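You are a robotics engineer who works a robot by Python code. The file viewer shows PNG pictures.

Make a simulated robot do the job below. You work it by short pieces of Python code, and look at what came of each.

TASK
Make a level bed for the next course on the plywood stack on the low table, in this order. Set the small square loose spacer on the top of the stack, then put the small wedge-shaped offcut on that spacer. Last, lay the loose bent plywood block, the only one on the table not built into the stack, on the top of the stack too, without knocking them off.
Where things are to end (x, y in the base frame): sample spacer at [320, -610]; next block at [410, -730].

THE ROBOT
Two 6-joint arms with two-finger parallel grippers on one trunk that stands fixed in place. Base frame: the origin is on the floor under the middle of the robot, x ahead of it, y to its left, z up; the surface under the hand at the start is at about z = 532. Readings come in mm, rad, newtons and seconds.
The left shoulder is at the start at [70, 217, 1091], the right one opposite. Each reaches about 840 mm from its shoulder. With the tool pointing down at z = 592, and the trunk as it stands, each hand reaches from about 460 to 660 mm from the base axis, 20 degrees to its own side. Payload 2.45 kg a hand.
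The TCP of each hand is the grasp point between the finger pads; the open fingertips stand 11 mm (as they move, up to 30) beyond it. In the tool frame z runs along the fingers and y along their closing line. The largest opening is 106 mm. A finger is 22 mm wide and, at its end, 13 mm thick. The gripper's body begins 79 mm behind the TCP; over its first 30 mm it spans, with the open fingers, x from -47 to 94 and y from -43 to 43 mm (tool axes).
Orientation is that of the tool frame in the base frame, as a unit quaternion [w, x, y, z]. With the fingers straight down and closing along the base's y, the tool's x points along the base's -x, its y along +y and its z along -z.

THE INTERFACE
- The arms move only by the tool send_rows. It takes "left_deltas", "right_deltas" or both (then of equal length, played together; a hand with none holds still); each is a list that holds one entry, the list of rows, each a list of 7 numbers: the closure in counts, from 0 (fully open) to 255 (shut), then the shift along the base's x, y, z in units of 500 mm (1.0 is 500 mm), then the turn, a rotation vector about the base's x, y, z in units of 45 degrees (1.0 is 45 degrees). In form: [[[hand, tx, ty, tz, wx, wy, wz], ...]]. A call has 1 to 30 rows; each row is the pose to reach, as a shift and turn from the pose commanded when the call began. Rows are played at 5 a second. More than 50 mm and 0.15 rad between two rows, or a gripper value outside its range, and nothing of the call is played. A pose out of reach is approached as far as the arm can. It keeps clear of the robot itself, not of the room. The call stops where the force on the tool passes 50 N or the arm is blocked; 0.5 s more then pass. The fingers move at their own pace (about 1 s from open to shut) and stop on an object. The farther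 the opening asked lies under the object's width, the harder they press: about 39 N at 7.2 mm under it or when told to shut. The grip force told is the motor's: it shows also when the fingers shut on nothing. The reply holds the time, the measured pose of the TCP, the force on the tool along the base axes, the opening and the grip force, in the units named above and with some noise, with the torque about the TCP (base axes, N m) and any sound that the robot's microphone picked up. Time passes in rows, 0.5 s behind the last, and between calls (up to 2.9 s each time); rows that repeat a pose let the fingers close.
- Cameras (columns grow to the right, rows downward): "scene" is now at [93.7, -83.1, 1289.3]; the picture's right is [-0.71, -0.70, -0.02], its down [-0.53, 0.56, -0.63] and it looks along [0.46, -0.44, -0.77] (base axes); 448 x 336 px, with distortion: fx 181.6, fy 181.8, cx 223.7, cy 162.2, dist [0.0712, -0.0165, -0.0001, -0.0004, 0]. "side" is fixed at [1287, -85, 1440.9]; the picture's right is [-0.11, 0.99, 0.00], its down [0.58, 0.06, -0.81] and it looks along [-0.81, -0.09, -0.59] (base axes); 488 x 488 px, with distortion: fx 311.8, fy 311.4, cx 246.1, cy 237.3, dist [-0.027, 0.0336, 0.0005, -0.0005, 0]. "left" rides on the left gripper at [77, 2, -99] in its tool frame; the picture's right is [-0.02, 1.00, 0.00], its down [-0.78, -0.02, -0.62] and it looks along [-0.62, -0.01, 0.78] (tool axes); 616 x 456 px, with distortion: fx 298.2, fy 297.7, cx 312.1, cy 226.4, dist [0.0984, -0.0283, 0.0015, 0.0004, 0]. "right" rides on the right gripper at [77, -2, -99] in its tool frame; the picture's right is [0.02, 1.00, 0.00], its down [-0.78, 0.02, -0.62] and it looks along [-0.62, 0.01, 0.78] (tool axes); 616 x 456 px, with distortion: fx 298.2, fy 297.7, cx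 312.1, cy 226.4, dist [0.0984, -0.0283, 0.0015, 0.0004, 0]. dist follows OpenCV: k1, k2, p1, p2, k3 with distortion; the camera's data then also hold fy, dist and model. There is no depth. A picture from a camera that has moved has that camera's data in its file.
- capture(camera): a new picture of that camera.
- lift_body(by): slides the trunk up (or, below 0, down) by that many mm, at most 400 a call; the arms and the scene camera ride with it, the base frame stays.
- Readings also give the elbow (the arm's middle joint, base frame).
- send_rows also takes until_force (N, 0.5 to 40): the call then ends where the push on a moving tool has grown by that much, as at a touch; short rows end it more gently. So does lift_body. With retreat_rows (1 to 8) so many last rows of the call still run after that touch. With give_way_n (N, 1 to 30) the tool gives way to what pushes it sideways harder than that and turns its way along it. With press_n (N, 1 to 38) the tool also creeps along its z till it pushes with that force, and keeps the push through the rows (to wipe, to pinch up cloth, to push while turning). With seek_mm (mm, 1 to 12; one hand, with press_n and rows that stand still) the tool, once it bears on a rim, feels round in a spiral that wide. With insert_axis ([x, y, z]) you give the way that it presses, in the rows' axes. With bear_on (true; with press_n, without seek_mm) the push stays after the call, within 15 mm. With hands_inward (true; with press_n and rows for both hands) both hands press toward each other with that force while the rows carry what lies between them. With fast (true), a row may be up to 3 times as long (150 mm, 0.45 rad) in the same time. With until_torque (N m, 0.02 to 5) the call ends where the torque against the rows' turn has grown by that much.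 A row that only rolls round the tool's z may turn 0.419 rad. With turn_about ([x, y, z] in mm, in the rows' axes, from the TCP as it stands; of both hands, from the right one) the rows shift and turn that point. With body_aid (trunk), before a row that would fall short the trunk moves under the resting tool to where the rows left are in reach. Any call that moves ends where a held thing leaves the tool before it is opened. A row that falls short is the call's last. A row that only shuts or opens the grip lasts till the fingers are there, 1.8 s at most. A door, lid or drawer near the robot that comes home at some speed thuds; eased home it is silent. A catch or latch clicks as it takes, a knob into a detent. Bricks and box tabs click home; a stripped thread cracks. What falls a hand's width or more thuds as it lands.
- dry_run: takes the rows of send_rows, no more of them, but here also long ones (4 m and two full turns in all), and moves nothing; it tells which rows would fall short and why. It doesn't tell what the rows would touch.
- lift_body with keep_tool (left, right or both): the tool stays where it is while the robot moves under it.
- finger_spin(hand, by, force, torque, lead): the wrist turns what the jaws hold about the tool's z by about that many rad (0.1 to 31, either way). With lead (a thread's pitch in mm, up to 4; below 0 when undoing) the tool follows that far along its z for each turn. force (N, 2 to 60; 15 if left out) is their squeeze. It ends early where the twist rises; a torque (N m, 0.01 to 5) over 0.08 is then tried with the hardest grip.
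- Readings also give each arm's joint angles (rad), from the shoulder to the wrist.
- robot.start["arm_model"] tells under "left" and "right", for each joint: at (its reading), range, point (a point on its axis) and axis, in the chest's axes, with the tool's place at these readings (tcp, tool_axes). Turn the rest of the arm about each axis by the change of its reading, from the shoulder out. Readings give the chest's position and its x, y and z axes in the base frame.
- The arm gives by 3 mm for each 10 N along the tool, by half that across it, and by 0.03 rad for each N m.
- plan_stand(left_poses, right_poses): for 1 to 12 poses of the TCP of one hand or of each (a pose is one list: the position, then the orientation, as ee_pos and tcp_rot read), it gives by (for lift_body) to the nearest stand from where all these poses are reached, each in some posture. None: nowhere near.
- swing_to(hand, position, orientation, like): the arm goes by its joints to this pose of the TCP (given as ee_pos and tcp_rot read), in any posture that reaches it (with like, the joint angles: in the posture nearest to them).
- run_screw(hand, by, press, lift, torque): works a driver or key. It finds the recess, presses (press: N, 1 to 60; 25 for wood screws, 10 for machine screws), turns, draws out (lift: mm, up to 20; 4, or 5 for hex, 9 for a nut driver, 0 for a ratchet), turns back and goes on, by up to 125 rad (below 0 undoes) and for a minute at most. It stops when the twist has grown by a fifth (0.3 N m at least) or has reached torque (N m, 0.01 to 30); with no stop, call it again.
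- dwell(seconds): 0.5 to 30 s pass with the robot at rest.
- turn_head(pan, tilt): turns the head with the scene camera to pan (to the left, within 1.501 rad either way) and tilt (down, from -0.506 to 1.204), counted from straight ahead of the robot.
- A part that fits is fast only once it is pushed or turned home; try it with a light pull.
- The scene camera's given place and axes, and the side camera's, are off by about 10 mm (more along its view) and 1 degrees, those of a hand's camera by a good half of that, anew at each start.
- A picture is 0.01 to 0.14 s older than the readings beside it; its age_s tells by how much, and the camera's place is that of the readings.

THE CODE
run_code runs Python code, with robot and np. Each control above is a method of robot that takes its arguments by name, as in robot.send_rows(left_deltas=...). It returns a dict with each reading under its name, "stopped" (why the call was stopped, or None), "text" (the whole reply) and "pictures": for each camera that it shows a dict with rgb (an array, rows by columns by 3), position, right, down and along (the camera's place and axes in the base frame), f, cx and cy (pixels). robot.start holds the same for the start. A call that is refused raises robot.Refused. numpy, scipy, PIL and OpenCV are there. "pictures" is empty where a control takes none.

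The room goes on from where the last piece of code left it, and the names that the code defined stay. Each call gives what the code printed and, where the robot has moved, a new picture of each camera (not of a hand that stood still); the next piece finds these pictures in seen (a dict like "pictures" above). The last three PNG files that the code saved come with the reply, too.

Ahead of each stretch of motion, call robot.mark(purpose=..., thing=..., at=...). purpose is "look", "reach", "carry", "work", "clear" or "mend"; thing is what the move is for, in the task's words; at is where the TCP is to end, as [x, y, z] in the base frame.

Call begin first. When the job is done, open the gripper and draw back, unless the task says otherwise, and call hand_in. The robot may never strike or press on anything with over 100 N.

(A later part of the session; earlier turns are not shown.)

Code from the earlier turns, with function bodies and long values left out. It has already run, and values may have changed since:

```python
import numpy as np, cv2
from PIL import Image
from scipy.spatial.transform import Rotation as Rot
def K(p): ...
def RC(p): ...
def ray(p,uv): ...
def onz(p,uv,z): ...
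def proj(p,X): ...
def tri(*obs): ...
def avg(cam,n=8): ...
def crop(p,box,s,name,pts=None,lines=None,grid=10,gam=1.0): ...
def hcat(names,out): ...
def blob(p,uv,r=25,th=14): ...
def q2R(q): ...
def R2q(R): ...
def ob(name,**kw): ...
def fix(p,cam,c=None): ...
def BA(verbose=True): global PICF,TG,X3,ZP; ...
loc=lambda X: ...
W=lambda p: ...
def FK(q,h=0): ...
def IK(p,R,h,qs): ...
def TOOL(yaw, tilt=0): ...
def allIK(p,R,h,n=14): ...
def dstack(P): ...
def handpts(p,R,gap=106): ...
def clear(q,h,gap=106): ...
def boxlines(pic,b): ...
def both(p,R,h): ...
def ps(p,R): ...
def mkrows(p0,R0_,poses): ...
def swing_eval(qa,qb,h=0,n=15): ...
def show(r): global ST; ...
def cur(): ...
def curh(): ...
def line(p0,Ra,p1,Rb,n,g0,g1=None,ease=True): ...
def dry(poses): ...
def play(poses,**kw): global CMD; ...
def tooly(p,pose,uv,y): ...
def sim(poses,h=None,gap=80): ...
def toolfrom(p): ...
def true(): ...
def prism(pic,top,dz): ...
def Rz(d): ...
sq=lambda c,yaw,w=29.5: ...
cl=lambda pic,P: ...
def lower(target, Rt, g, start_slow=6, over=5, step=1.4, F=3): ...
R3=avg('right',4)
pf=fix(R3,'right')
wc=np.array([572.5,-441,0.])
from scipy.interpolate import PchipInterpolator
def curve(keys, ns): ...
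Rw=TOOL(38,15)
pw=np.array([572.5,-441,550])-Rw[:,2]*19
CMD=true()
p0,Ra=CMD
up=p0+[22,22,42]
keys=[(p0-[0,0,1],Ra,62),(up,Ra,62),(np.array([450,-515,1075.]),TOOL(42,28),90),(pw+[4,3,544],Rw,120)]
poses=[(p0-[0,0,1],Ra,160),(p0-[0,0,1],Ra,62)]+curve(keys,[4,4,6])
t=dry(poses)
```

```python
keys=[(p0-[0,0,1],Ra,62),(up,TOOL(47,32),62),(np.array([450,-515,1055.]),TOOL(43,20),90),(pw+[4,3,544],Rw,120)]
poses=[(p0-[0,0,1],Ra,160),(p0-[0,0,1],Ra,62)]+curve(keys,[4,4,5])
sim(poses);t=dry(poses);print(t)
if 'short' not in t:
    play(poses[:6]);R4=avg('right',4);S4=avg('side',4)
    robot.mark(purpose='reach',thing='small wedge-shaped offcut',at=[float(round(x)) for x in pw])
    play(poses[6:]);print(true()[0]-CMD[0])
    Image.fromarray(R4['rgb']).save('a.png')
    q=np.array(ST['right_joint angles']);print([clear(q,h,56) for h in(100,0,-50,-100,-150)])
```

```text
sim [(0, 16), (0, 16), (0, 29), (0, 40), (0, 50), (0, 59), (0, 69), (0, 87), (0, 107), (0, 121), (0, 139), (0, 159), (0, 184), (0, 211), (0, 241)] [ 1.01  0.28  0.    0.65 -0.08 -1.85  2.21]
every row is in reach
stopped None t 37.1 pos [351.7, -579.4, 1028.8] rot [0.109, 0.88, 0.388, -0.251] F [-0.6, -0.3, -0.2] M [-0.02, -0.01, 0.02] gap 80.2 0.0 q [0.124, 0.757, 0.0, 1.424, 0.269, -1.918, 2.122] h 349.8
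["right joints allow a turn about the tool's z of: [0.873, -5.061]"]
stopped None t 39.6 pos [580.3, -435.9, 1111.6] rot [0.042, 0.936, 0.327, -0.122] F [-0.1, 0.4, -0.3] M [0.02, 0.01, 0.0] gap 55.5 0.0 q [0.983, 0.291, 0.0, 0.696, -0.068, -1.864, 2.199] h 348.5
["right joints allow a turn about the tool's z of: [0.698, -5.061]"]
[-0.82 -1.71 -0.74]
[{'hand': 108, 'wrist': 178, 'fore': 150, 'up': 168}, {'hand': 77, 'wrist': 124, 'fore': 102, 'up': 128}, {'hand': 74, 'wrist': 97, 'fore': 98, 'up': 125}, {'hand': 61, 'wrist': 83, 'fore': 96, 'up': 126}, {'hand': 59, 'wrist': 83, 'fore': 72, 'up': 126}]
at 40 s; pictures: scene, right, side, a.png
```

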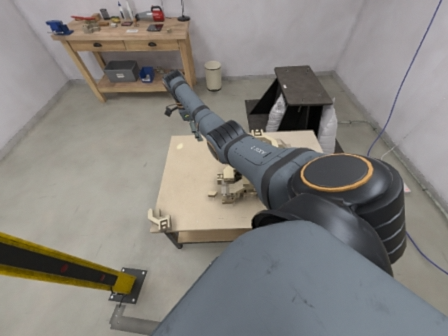

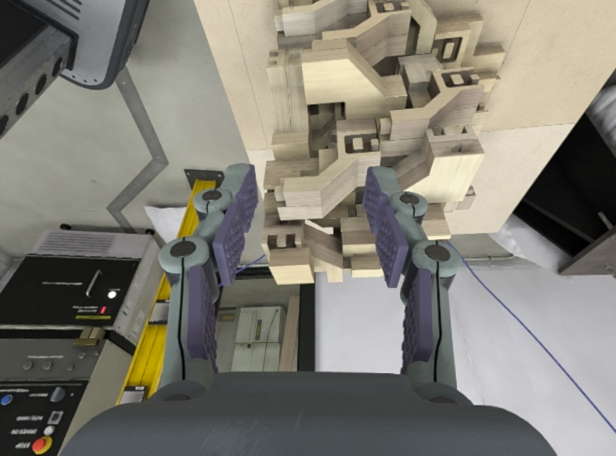

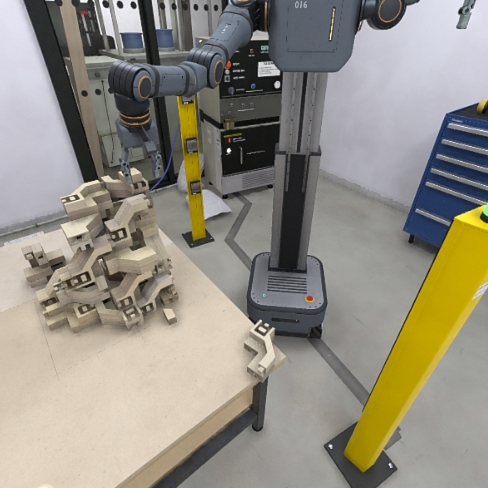

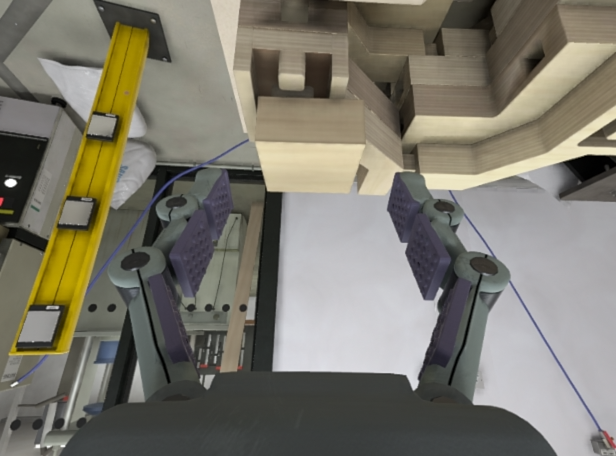

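```python
R5=avg('right',4)
r=robot.lift_body(by=-400);show(r)
if not r['stopped']: show(robot.lift_body(by=-95))
CMD=true();print(CMD[0])
R6=avg('right',5);pf=fix(R6,'right')
Wt=np.array([X3['W_'+k] for k in('tip','ob','r','f')])
crop(pf,(220,20,420,220),5,'a.png',lines=prism(pf,Wt,29))
```

```text
stopped None t 44.9 pos [580.0, -435.5, 711.8] rot [0.044, 0.936, 0.327, -0.125] F [0.2, 0.1, -0.4] M [0.0, 0.0, 0.0] gap 55.5 0.1 q [0.965, 0.304, 0.0, 0.724, -0.065, -1.874, 2.189] h -50.3
stopped None t 46.8 pos [580.1, -435.5, 616.8] rot [0.044, 0.936, 0.327, -0.125] F [-0.3, 0.1, 0.0] M [-0.04, 0.03, -0.01] gap 55.5 0.1 q [0.96, 0.309, 0.0, 0.73, -0.061, -1.874, 2.187] h -145.4
[ 580.74 -435.47  616.47]
at 47 s; pictures: scene, right, left, side, a.png
```

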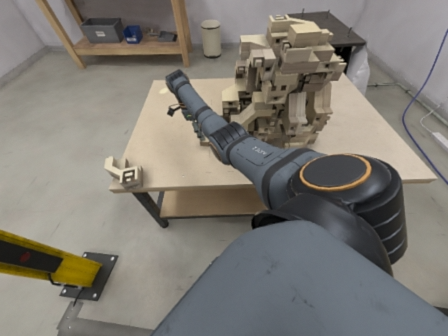

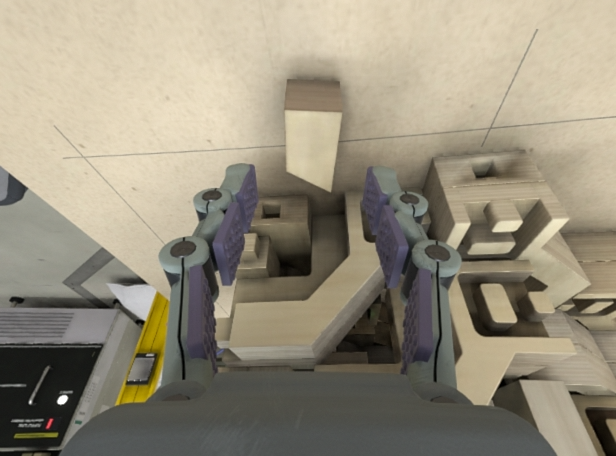

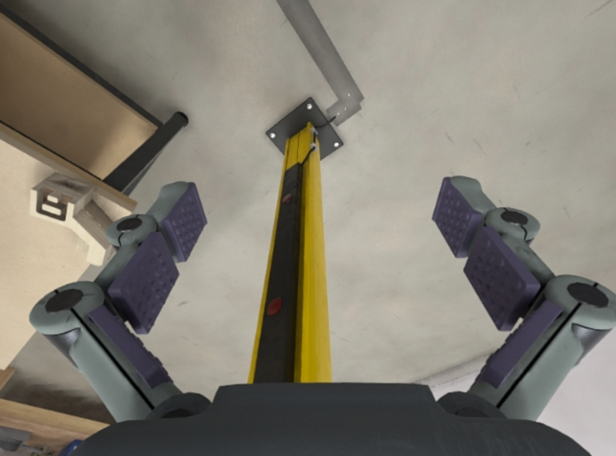

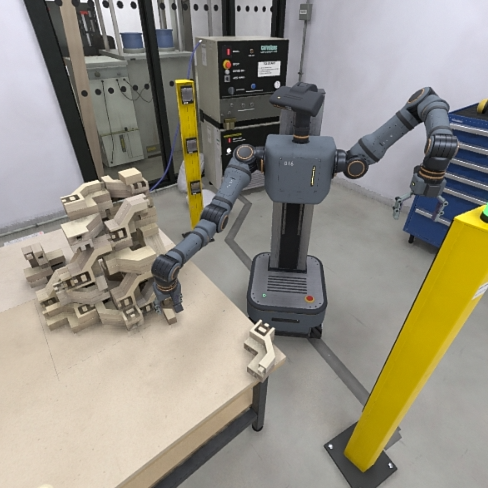

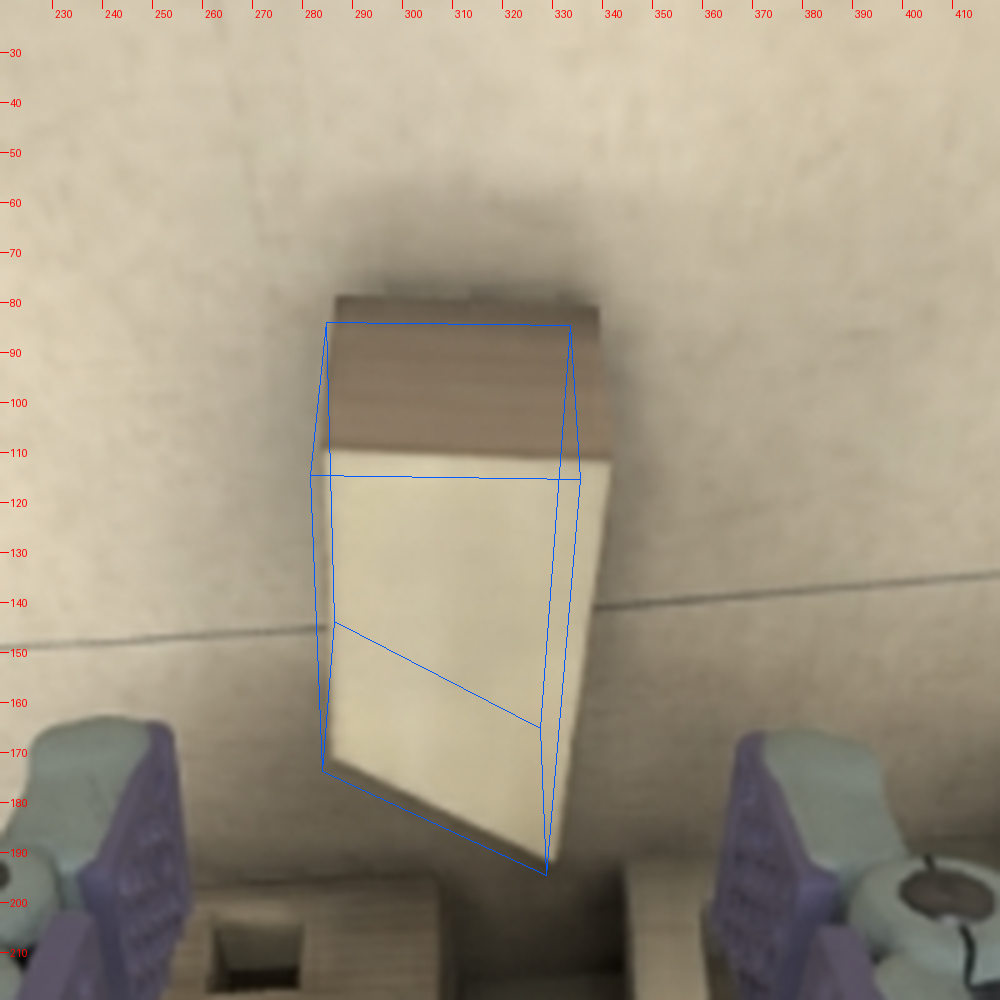

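```python
Wt=np.array([onz(pf,uv,562) for uv in((331,192.3),(285.7,171),(284.5,109.5),(342,112))]);print(Wt)
d=Wt[2]-Wt[1]+Wt[3]-Wt[0];wy=np.degrees(np.arctan2(d[1],d[0]));wd=Rz(wy)[:,0]
wend=(Wt[2]+Wt[3])/2;wcen=wend-wd*25;print(wy,wcen,np.linalg.norm(Wt[2]-Wt[3]),np.linalg.norm(Wt[3]-Wt[0]),np.linalg.norm(Wt[2]-Wt[1]))
Rw=TOOL(wy,15);pw=np.r_[(wend-wd*23.5)[:2],550.5]-Rw[:,2]*19;print(pw)
poses=line(*CMD,pw,Rw,5,120)+[(pw,Rw,120),(pw,Rw,225)]
sim(poses,gap=56);t=dry(poses);print(t)
if 'short' not in t and abs(wy-38)<4:
    play(poses);G2=true();print(G2[0]-pw);RG2=avg('right',3)
```

```text
[[ 556.42 -472.55  562.  ]
 [ 552.61 -437.91  562.  ]
 [ 586.12 -413.37  562.  ]
 [ 603.64 -436.6   562.  ]]
36.84722892500624 [ 574.87 -439.98  562.  ] 29.101118089097266 59.34483055993915 41.534237309205004
[ 580.01 -436.13  568.85]
sim [(0, 51), (0, 50), (0, 50), (0, 45), (0, 43), (0, 43), (0, 43)] [ 1.    0.29  0.    0.52 -0.07 -1.71  2.23]
every row is in reach
stopped None t 49.0 pos [578.0, -435.3, 569.7] rot [0.043, 0.94, 0.316, -0.124] F [-1.0, -0.2, 0.5] M [0.05, 0.04, 0.01] gap 30.2 39.1 q [0.97, 0.298, 0.0, 0.565, -0.058, -1.724, 2.229] h -145.4
["right joints allow a turn about the tool's z of: [0.698, -5.236]"]
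[-1.58  0.82  0.68]
at 49 s; pictures: scene, right, side
```

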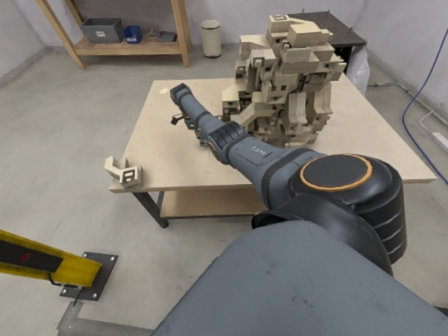

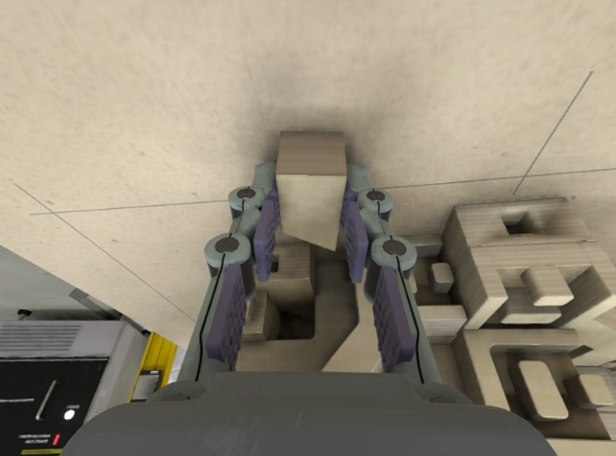

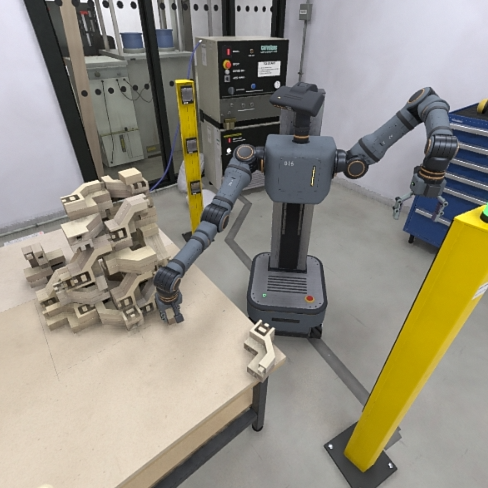

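```python
pf=fix(R4,'right');SPt=np.array([onz(pf,uv,981) for uv in((255.5,141),(363.5,143.5),(349,192.5),(267,191))]);print(SPt,SPt.mean(0),np.linalg.norm(SPt[0]-SPt[1]))
offw=G2[1].T@(np.r_[(wend-wd*29)[:2],532.5]-G2[0]);offw[1]=0;print(offw)
Rwp=Rz(46.5-wy)@G2[1];pwp=np.r_[SPt.mean(0)[:2],981.5]-Rwp@offw;print(pwp)
robot.mark(purpose='carry',thing='small wedge-shaped offcut',at=[float(round(x)) for x in pwp])
r=robot.lift_body(by=400);show(r)
if not r['stopped']:
    show(robot.lift_body(by=105));CMD=true()
    poses=line(*CMD,pwp+[0,0,24],Rwp,11,225);sim(poses,gap=30);t=dry(poses);print(t)
    if 'short' not in t and ST['right_finger_gap']>27:
        play(poses);print(true()[0]-CMD[0])
        R7=avg('right',5);pf=fix(R7,'right');crop(pf,(180,20,450,260),4,'a.png',lines=prism(pf,SPt,29.5),grid=20)
```

```text
[[ 321.02 -567.64  981.  ]
 [ 364.   -607.38  981.  ]
 [ 323.66 -651.68  981.  ]
 [ 279.25 -610.98  981.  ]] [ 321.98 -609.42  981.  ] 58.52985644822544
[ 0.31  0.   38.26]
[ 328.61 -602.41 1018.53]
stopped None t 54.4 pos [577.8, -435.7, 967.7] rot [0.043, 0.94, 0.316, -0.123] F [0.1, -0.1, -0.7] M [-0.02, 0.0, -0.02] gap 30.2 38.8 q [0.986, 0.283, 0.0, 0.539, -0.07, -1.712, 2.239] h 254.9
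stopped None t 56.4 pos [576.8, -435.0, 1072.4] rot [0.043, 0.94, 0.316, -0.124] F [-0.1, -0.4, 0.1] M [-0.03, -0.02, 0.01] gap 30.2 38.8 q [0.99, 0.279, 0.0, 0.534, -0.072, -1.712, 2.243] h 359.2
sim [(0, 201), (0, 184), (0, 164), (0, 146), (0, 131), (0, 119), (0, 101), (0, 88), (0, 79), (0, 76), (0, 74)] [-0.23  1.22  0.    1.52  1.02 -1.51  2.32]
every row is in reach
stopped None t 59.1 pos [327.0, -604.9, 1042.4] rot [0.05, 0.91, 0.393, -0.119] F [0.3, 0.8, -0.1] M [0.04, 0.0, 0.02] gap 30.2 38.9 q [-0.257, 1.243, 0.0, 1.52, 1.042, -1.484, 2.316] h 359.1
["right joints allow a turn about the tool's z of: [0.698, -5.236]"]
[-1.6  -0.8   0.32]
at 59 s; pictures: scene, right, left, side, a.png
```

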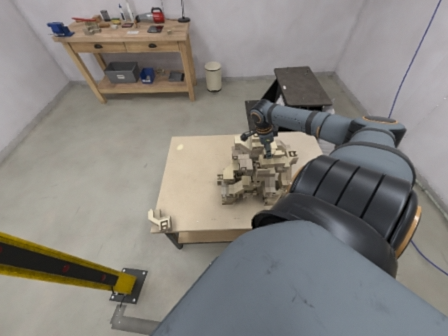

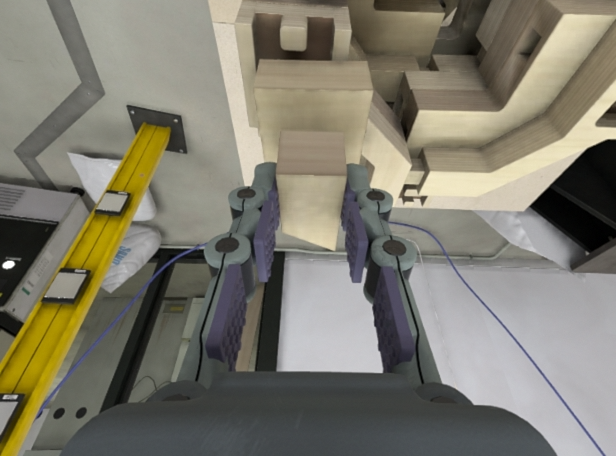

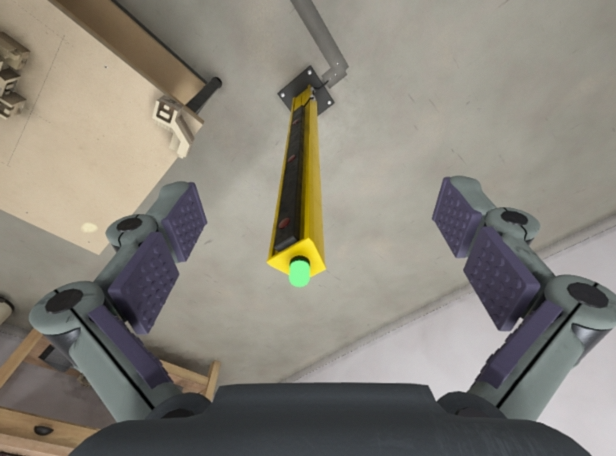

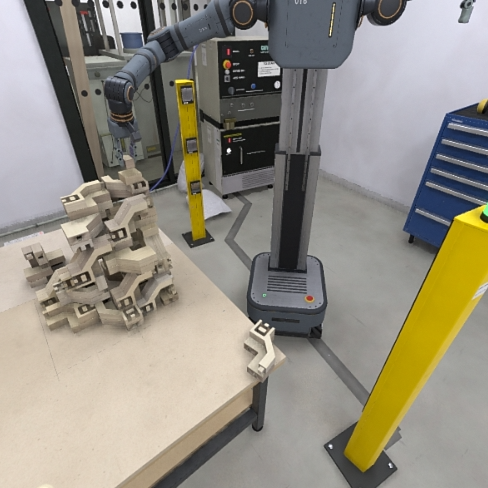

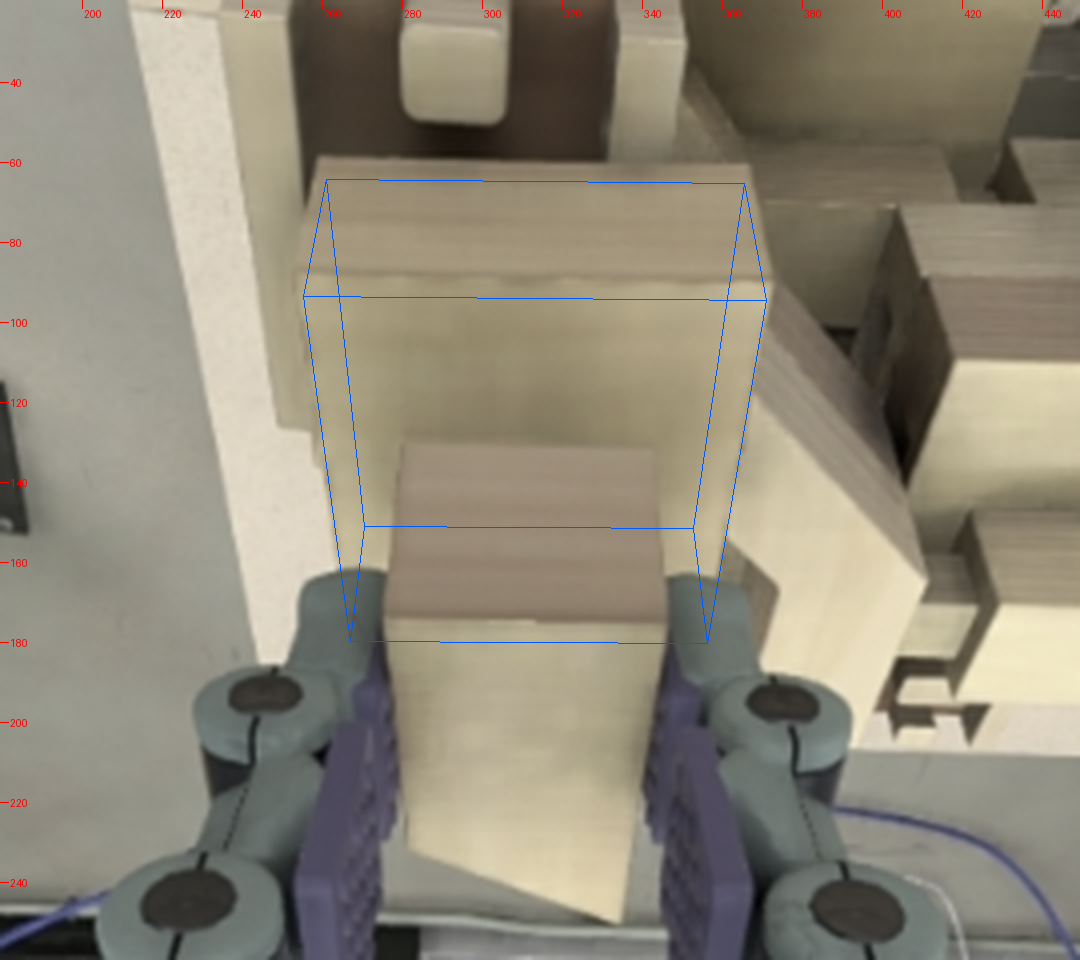

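```python
print([onz(pf,uv,981) for uv in((253.5,87.5),(372.5,89.5))])
def lower(target,Rt,g,start_slow=6,over=5,step=1.2,F=2.5):
    base=np.array(target,float);top=base+[0,0,start_slow];n=max(2,int(np.ceil(np.linalg.norm(top-CMD[0])/5)))
    poses=line(*CMD,top,Rt,n,g,ease=False)+[(base+[0,0,z],Rt,g) for z in np.arange(start_slow-step,-over-.01,-step)]
    r=play(poses,until_force=F);t,R=true();print('at',t,t-target,Rot.from_matrix(R@Rt.T).as_rotvec(degrees=True));return r
r=lower(pwp+[2.5,2.5,0],Rwp,225)
R8=avg('right',4);crop(R8,(200,80,430,280),5,'a.png',grid=20)
```

```text
[array([ 322.77, -565.07,  981.  ]), array([ 365.95, -605.61,  981.  ])]
stopped stopped in row 11 (right hand): the force on the tool changed by as much as was asked; the commanded pose now lies on the row's line, as far along as the tool got t 61.9 pos [330.1, -603.3, 1019.1] rot [0.05, 0.91, 0.393, -0.119] F [0.9, 0.8, 0.1] M [0.05, 0.03, 0.01] gap 30.2 39.0 q [-0.175, 1.112, 0.0, 1.463, 0.909, -1.524, 2.258] h 359.1
["right joints allow a turn about the tool's z of: [0.698, -5.236]", "stopped in row 11 (right hand): the force on the tool changed by as much as was asked; the commanded pose now lies on the row's line, as far along as the tool got"]
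at [ 329.43 -602.19 1020.6 ] [-1.68 -2.28  2.07] [0.3  0.05 0.02]
at 62 s; pictures: scene, right, side, a.png
```

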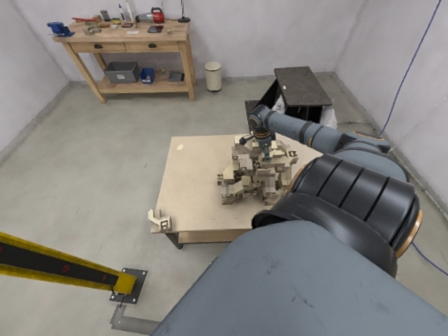

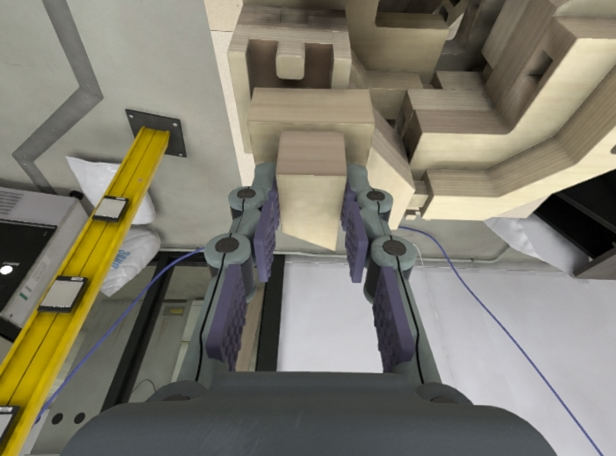

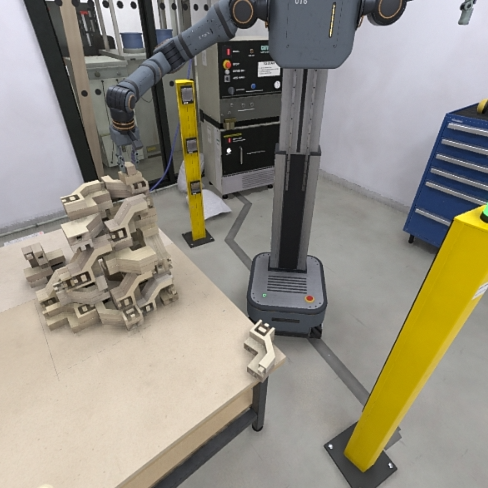

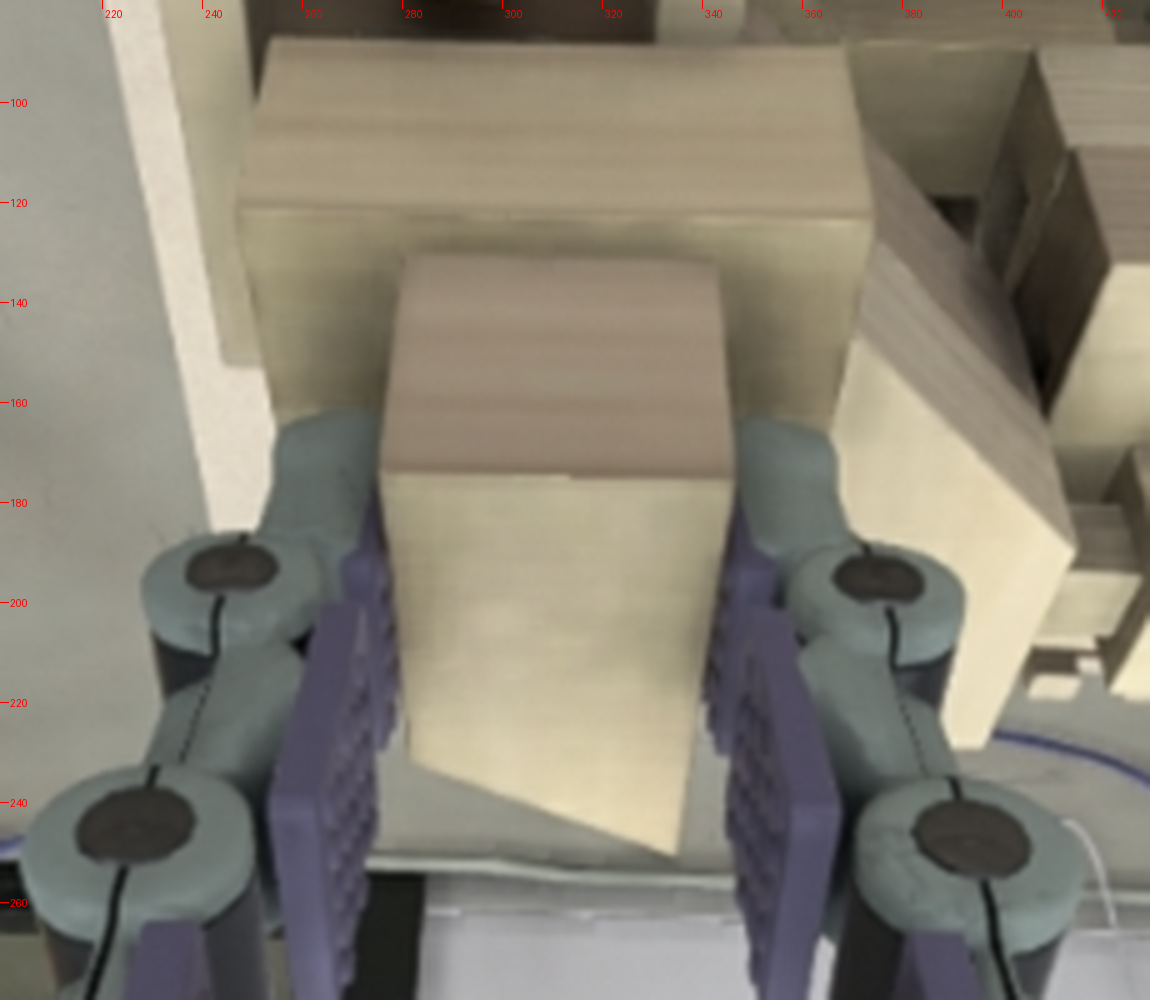

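```python
L3=avg('left',5);S3=avg('side',5)
oN=np.array([583.5,-116.,0]);yN=-31.5
LOW=np.array([(0,0),(90,0),(90,60),(150,60),(150,120),(87,120),(30.4,60),(0,60)],float)*.992
UPP=np.array([(0,0),(60,0),(60,60),(90.5,92.3),(136,92.3),(136,120),(87,120),(30.4,60),(0,60)],float)*.992
def Nw(P,z,o=None,y=None):
    P=np.atleast_2d(P);return (oN if o is None else o)*[1,1,0]+np.c_[P,np.zeros(len(P))]@Rz(yN if y is None else y).T+[0,0,z]
gl=np.array([59.6,59.5])+21.3*np.array([.685,.729])+10.8*np.array([-.729,.685])
for tl in(20,22,24):
    RN=TOOL(180+yN+46.8,tl);zt=562.5+30.5*np.cos(np.radians(tl))+11*np.sin(np.radians(tl))+4
    c=Nw(gl,580)[0];pN=c-RN[:,2]*((zt-580)/np.cos(np.radians(tl)))
    for h in(-41,-60):
        q,e=IK(pN,RN,h,[.8,-.2,0,1,0,-1.4,0]);print(tl,pN,h,q,round(e))
    offN=RN.T@(Nw([71,59.5],532.5)[0]-pN);RNp=Rz(-45-yN)@RN;pNp=np.array([410,-730,951.5])-RNp@offN
    for h in(340,359):
        for d in((0,0,0),(0,0,30),(40,20,50),(70,90,50)):
            q,e=IK(pNp+d,RNp,h,[.2,1,0,.9,1.2,-1.1,-.7]);print('   P',pNp+d,h,q,round(e))
pf=fix(L3,'left');crop(pf,(140,85,215,170),8,'c1.png',lines=prism(pf,Nw(UPP,592),29.7)+prism(pf,Nw(LOW,562.3),29.7))
pf=fix(S3,'side');crop(pf,(235,310,300,390),9,'c2.png',lines=prism(pf,Nw(UPP,592),29.7)+prism(pf,Nw(LOW,562.3),29.7))
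```

```text
20 [676.47 -82.19 598.92] -41 [ 0.87 -0.22  0.    0.5  -0.13 -1.05 -0.08] 0
20 [676.47 -82.19 598.92] -60 [ 0.83 -0.23  0.    0.63 -0.14 -1.14 -0.09] 0
   P [ 416.02 -710.69 1017.92] 340 [ 0.17  1.09  0.    0.84  1.31 -1.12 -0.75] 0
   P [ 416.02 -710.69 1047.92] 340 [ 0.1   1.17  0.    0.93  1.39 -1.14 -0.69] 0
   P [ 456.02 -690.69 1067.92] 340 [ 0.29  1.08  0.    0.93  1.19 -1.25 -0.62] 0
   P [ 486.02 -620.69 1067.92] 340 [ 0.21  1.04  0.    1.19  1.11 -1.26 -0.38] 0
   P [ 416.02 -710.69 1017.92] 359 [ 0.23  1.04  0.    0.76  1.26 -1.11 -0.8 ] 0
   P [ 416.02 -710.69 1047.92] 359 [ 0.14  1.12  0.    0.87  1.34 -1.13 -0.72] 0
   P [ 456.02 -690.69 1067.92] 359 [ 0.31  1.04  0.    0.88  1.16 -1.22 -0.66] 0
   P [ 486.02 -620.69 1067.92] 359 [ 0.22  1.    0.    1.15  1.07 -1.24 -0.41] 0
22 [675.75 -82.39 598.9 ] -41 [ 0.8  -0.22  0.    0.61 -0.13 -1.06 -0.09] 0
22 [675.75 -82.39 598.9 ] -60 [ 0.77 -0.23  0.    0.71 -0.14 -1.14 -0.1 ] 0
   P [ 415.27 -710.72 1017.9 ] 340 [ 0.11  1.11  0.    0.86  1.39 -1.08 -0.76] 0
   P [ 415.27 -710.72 1047.9 ] 340 [ 0.03  1.2   0.    0.95  1.48 -1.08 -0.69] 0
   P [ 455.27 -690.72 1067.9 ] 340 [ 0.23  1.11  0.    0.96  1.26 -1.19 -0.62] 0
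   P [ 485.27 -620.72 1067.9 ] 340 [ 0.16  1.07  0.    1.21  1.16 -1.2  -0.37] 0
   P [ 415.27 -710.72 1017.9 ] 359 [ 0.17  1.06  0.    0.79  1.33 -1.07 -0.81] 0
   P [ 415.27 -710.72 1047.9 ] 359 [ 0.08  1.14  0.    0.9   1.42 -1.08 -0.73] 0
   P [ 455.27 -690.72 1067.9 ] 359 [ 0.25  1.07  0.    0.91  1.23 -1.17 -0.65] 0
   P [ 485.27 -620.72 1067.9 ] 359 [ 0.17  1.02  0.    1.17  1.13 -1.18 -0.4 ] 0
24 [675.02 -82.58 598.84] -41 [ 0.75 -0.22  0.    0.69 -0.14 -1.05 -0.11] 0
24 [675.02 -82.58 598.84] -60 [ 0.73 -0.23  0.    0.78 -0.14 -1.12 -0.11] 0
   P [ 414.52 -710.74 1017.84] 340 [ 0.05  1.13  0.    0.88  1.46 -1.02 -0.77] 0
   P [ 414.52 -710.74 1047.84] 340 [-0.04  1.23  0.    0.98  1.56 -1.01 -0.71] 0
   P [ 454.52 -690.74 1067.84] 340 [ 0.16  1.14  0.    0.99  1.34 -1.13 -0.62] 0
   P [ 484.52 -620.74 1067.84] 340 [ 0.1   1.1   0.    1.24  1.22 -1.13 -0.36] 0
   P [ 414.52 -710.74 1017.84] 359 [ 0.12  1.07  0.    0.81  1.41 -1.02 -0.82] 0
   P [ 414.52 -710.74 1047.84] 359 [ 0.02  1.17  0.    0.92  1.5  -1.02 -0.74] 0
   P [ 454.52 -690.74 1067.84] 359 [ 0.19  1.09  0.    0.94  1.3  -1.12 -0.65] 0
   P [ 484.52 -620.74 1067.84] 359 [ 0.12  1.05  0.    1.2   1.18 -1.12 -0.39] 0
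at 62 s; pictures: c1.png, c2.png
```

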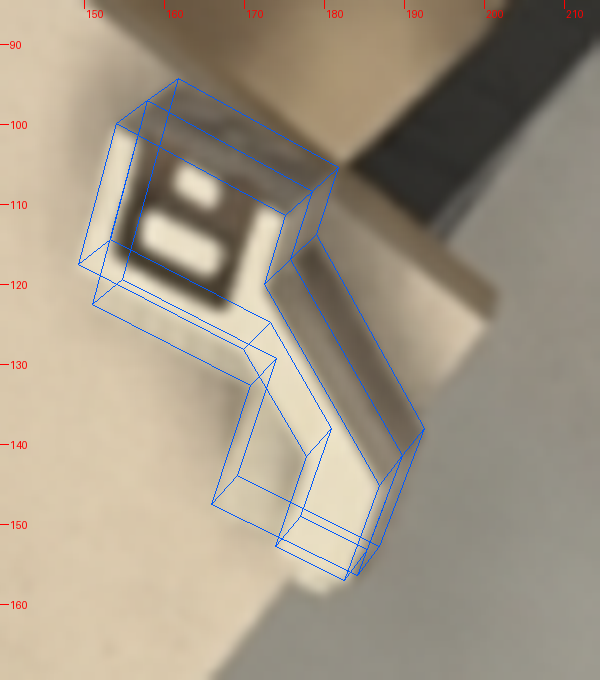

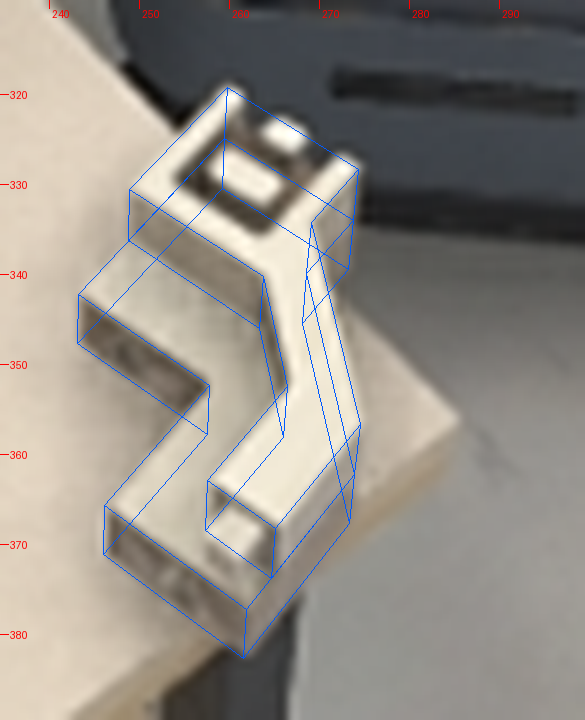

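```python
def Ngrasp(tl=22):
    RN=TOOL(180+yN+46.8,tl);zt=562.5+30.5*np.cos(np.radians(tl))+11*np.sin(np.radians(tl))+4
    return Nw(gl,580)[0]-RN[:,2]*((zt-580)/np.cos(np.radians(tl))),RN
pN,RN=Ngrasp()
CMD=true();p0,Ra=CMD
up=p0+[24,24,42]
keys=[(p0-[0,0,1],Ra,125),(up,Ra,125),(np.array([520,-370,1068.]),TOOL(120,18),125),(pN+[-15,-4,458],RN,125)]
poses=[(p0-[0,0,1],Ra,225),(p0-[0,0,1],Ra,125)]+curve(keys,[4,11,11])
sim(poses);t=dry(poses);print(t)
print(max(Rot.from_matrix(a[1]@b[1].T).magnitude() for a,b in zip(poses,poses[1:])),max(np.linalg.norm(a[0]-b[0]) for a,b in zip(poses,poses[1:])))
if 'short' not in t:
    robot.mark(purpose='clear',thing='small wedge-shaped offcut',at=[float(round(x)) for x in up])
    play(poses[:6]);R9=avg('right',4);Image.fromarray(R9['rgb']).save('a.png')
    robot.mark(purpose='reach',thing='loose bent plywood block',at=[float(round(x)) for x in pN])
    play(poses[6:]);print(true()[0]-CMD[0])
```

```text
sim [(0, 51), (0, 51), (0, 65), (0, 79), (0, 89), (0, 94), (0, 97), (0, 101), (0, 106), (0, 112), (0, 121), (0, 130), (0, 136), (0, 145), (0, 156), (0, 171), (0, 187), (0, 205), (0, 224), (0, 246), (0, 269), (0, 294), (0, 320), (0, 348), (0, 363), (0, 378), (0, 396), (0, 416)] [ 0.71 -0.26  0.    0.94 -0.17 -1.3  -0.12]
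every row is in reach
0.1551695226900127 31.27907597180626
stopped None t 64.8 pos [355.0, -577.0, 1061.8] rot [0.052, 0.911, 0.392, -0.118] F [0.7, -0.1, 0.0] M [-0.03, -0.02, 0.01] gap 53.8 0.1 q [-0.082, 1.108, 0.0, 1.555, 0.901, -1.667, 2.314] h 359.1
["right joints allow a turn about the tool's z of: [0.698, -5.236]"]
Traceback (most recent call last):
  File "code48", line 16, in <module>
    play(poses[6:]);print(true()[0]-CMD[0])
    ~~~~^^^^^^^^^^^
  File "code21", line 16, in play
    r=robot.send_rows(right_deltas=[mkrows(*CMD,poses)],**kw);show(r)
Refused: row 7 steps farther than a row can; nothing moved
at 65 s; pictures: scene, right, side, a.png
```

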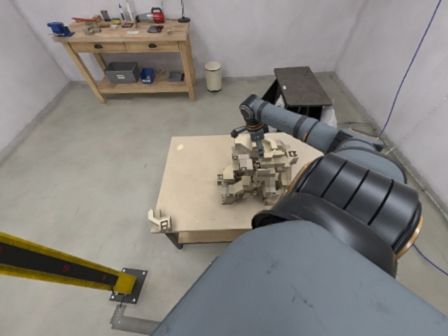

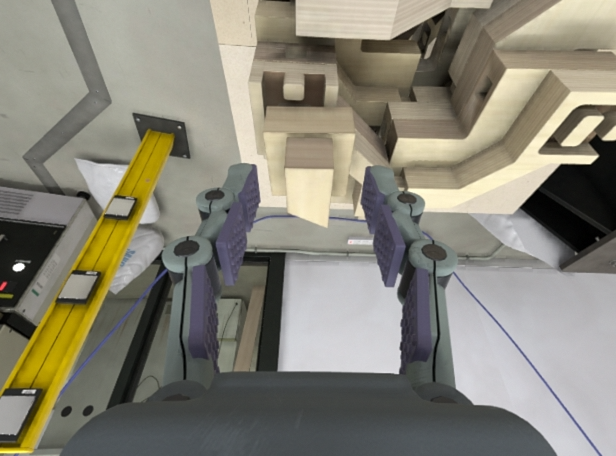

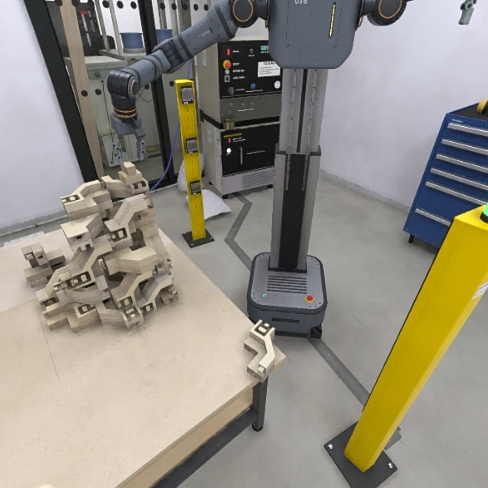

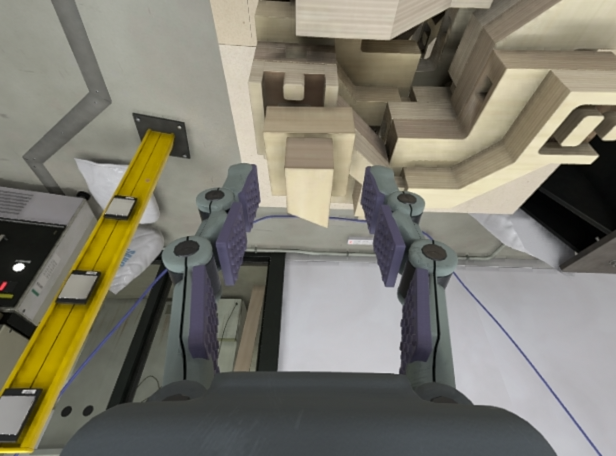

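```python
keys=[(*CMD,125),(np.array([520,-370,1070.]),TOOL(120,18),125),(pN+[-15,-4,458],RN,125)]
poses=curve(keys,[12,11])
m=max(Rot.from_matrix(a[1]@b[1].T).magnitude() for a,b in zip([keys[0]]+poses,poses));t=dry(poses);print(m,t)
if 'short' not in t and m<.148:
    r=play(poses);print(true()[0]-CMD[0])
    if not r['stopped']:
        show(robot.lift_body(by=-400));CMD=true();print(CMD[0])
        R10=avg('right',5);pf=fix(R10,'right');crop(pf,(160,0,440,230),5,'a.png',lines=prism(pf,Nw(UPP,592),29.7)+cl(pf,Nw(LOW,562.3)),grid=20)
```

```text
0.1253518228961474 every row is in reach
stopped None t 70.0 pos [660.7, -85.0, 1058.2] rot [0.191, -0.131, 0.973, 0.024] F [-0.3, -0.2, -0.6] M [0.0, -0.02, 0.0] gap 53.8 0.1 q [0.696, -0.257, 0.0, 0.956, -0.166, -1.295, -0.124] h 359.4
["right joints allow a turn about the tool's z of: [3.142, -2.793]"]
[1.02 1.98 2.1 ]
stopped None t 75.6 pos [659.1, -84.9, 658.2] rot [0.193, -0.129, 0.972, 0.025] F [0.8, 0.2, 0.0] M [0.0, -0.02, 0.0] gap 53.8 0.1 q [0.667, -0.251, 0.0, 1.005, -0.159, -1.312, -0.136] h -40.5
[663.03 -83.77 659.49]
at 76 s; pictures: scene, right, left, side, a.png
```

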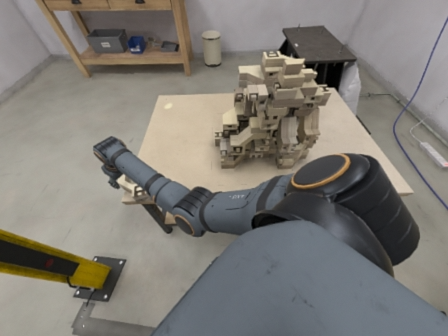

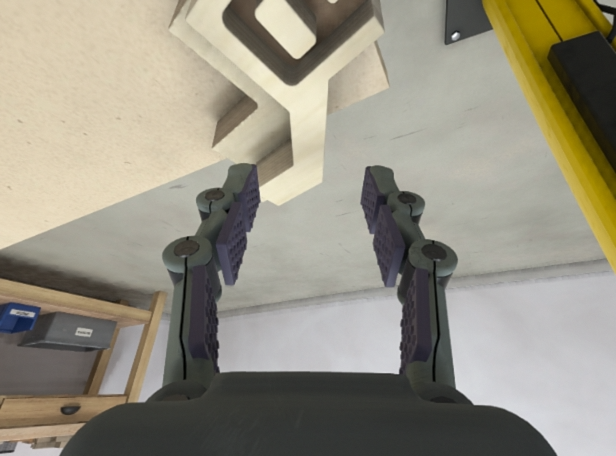

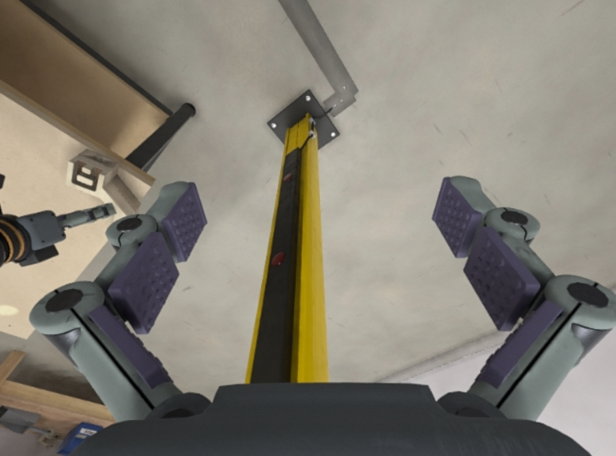

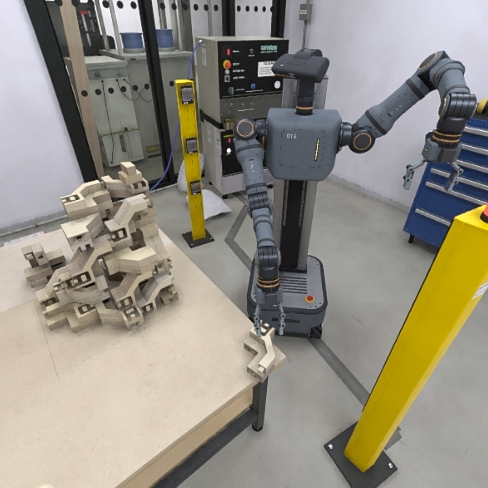

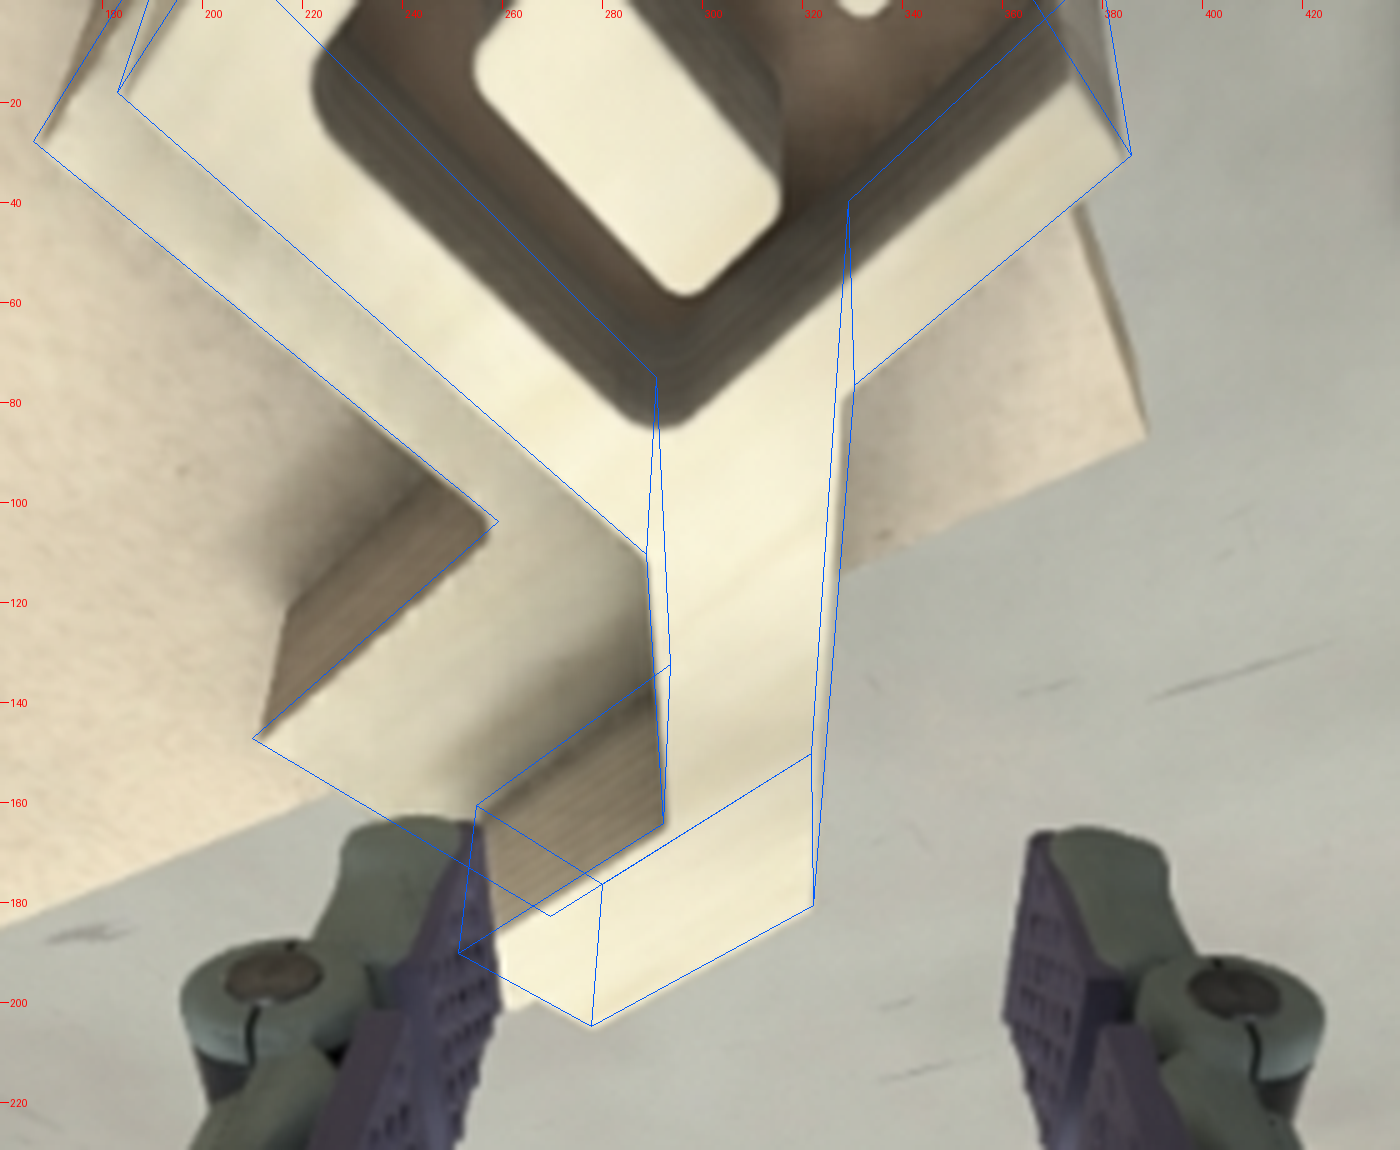

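```python
poses=line(*CMD,pN,RN,6,125,135)+[(pN,RN,135),(pN,RN,255)]
t=dry(poses);print(t)
if 'short' not in t:
    play(poses);G3=true();print(G3[0]-pN,Rot.from_matrix(G3[1]@RN.T).as_rotvec(degrees=True))
    RG3=avg('right',4);pf=fix(RG3,'right');crop(pf,(100,0,480,300),4,'a.png',lines=cl(pf,Nw(UPP,592))+cl(pf,Nw(LOW,562.3)),grid=20)
```

```text
every row is in reach
stopped None t 78.5 pos [673.5, -85.0, 596.8] rot [0.189, -0.132, 0.973, 0.028] F [0.1, -0.8, -0.1] M [0.05, 0.03, 0.01] gap 20.7 39.2 q [0.78, -0.213, 0.0, 0.632, -0.119, -1.058, -0.11] h -40.5
["right joints allow a turn about the tool's z of: [3.142, -2.793]"]
[ 0.1  -2.27 -0.34] [ 0.3  -0.07  0.13]
at 78 s; pictures: scene, right, side, a.png
```

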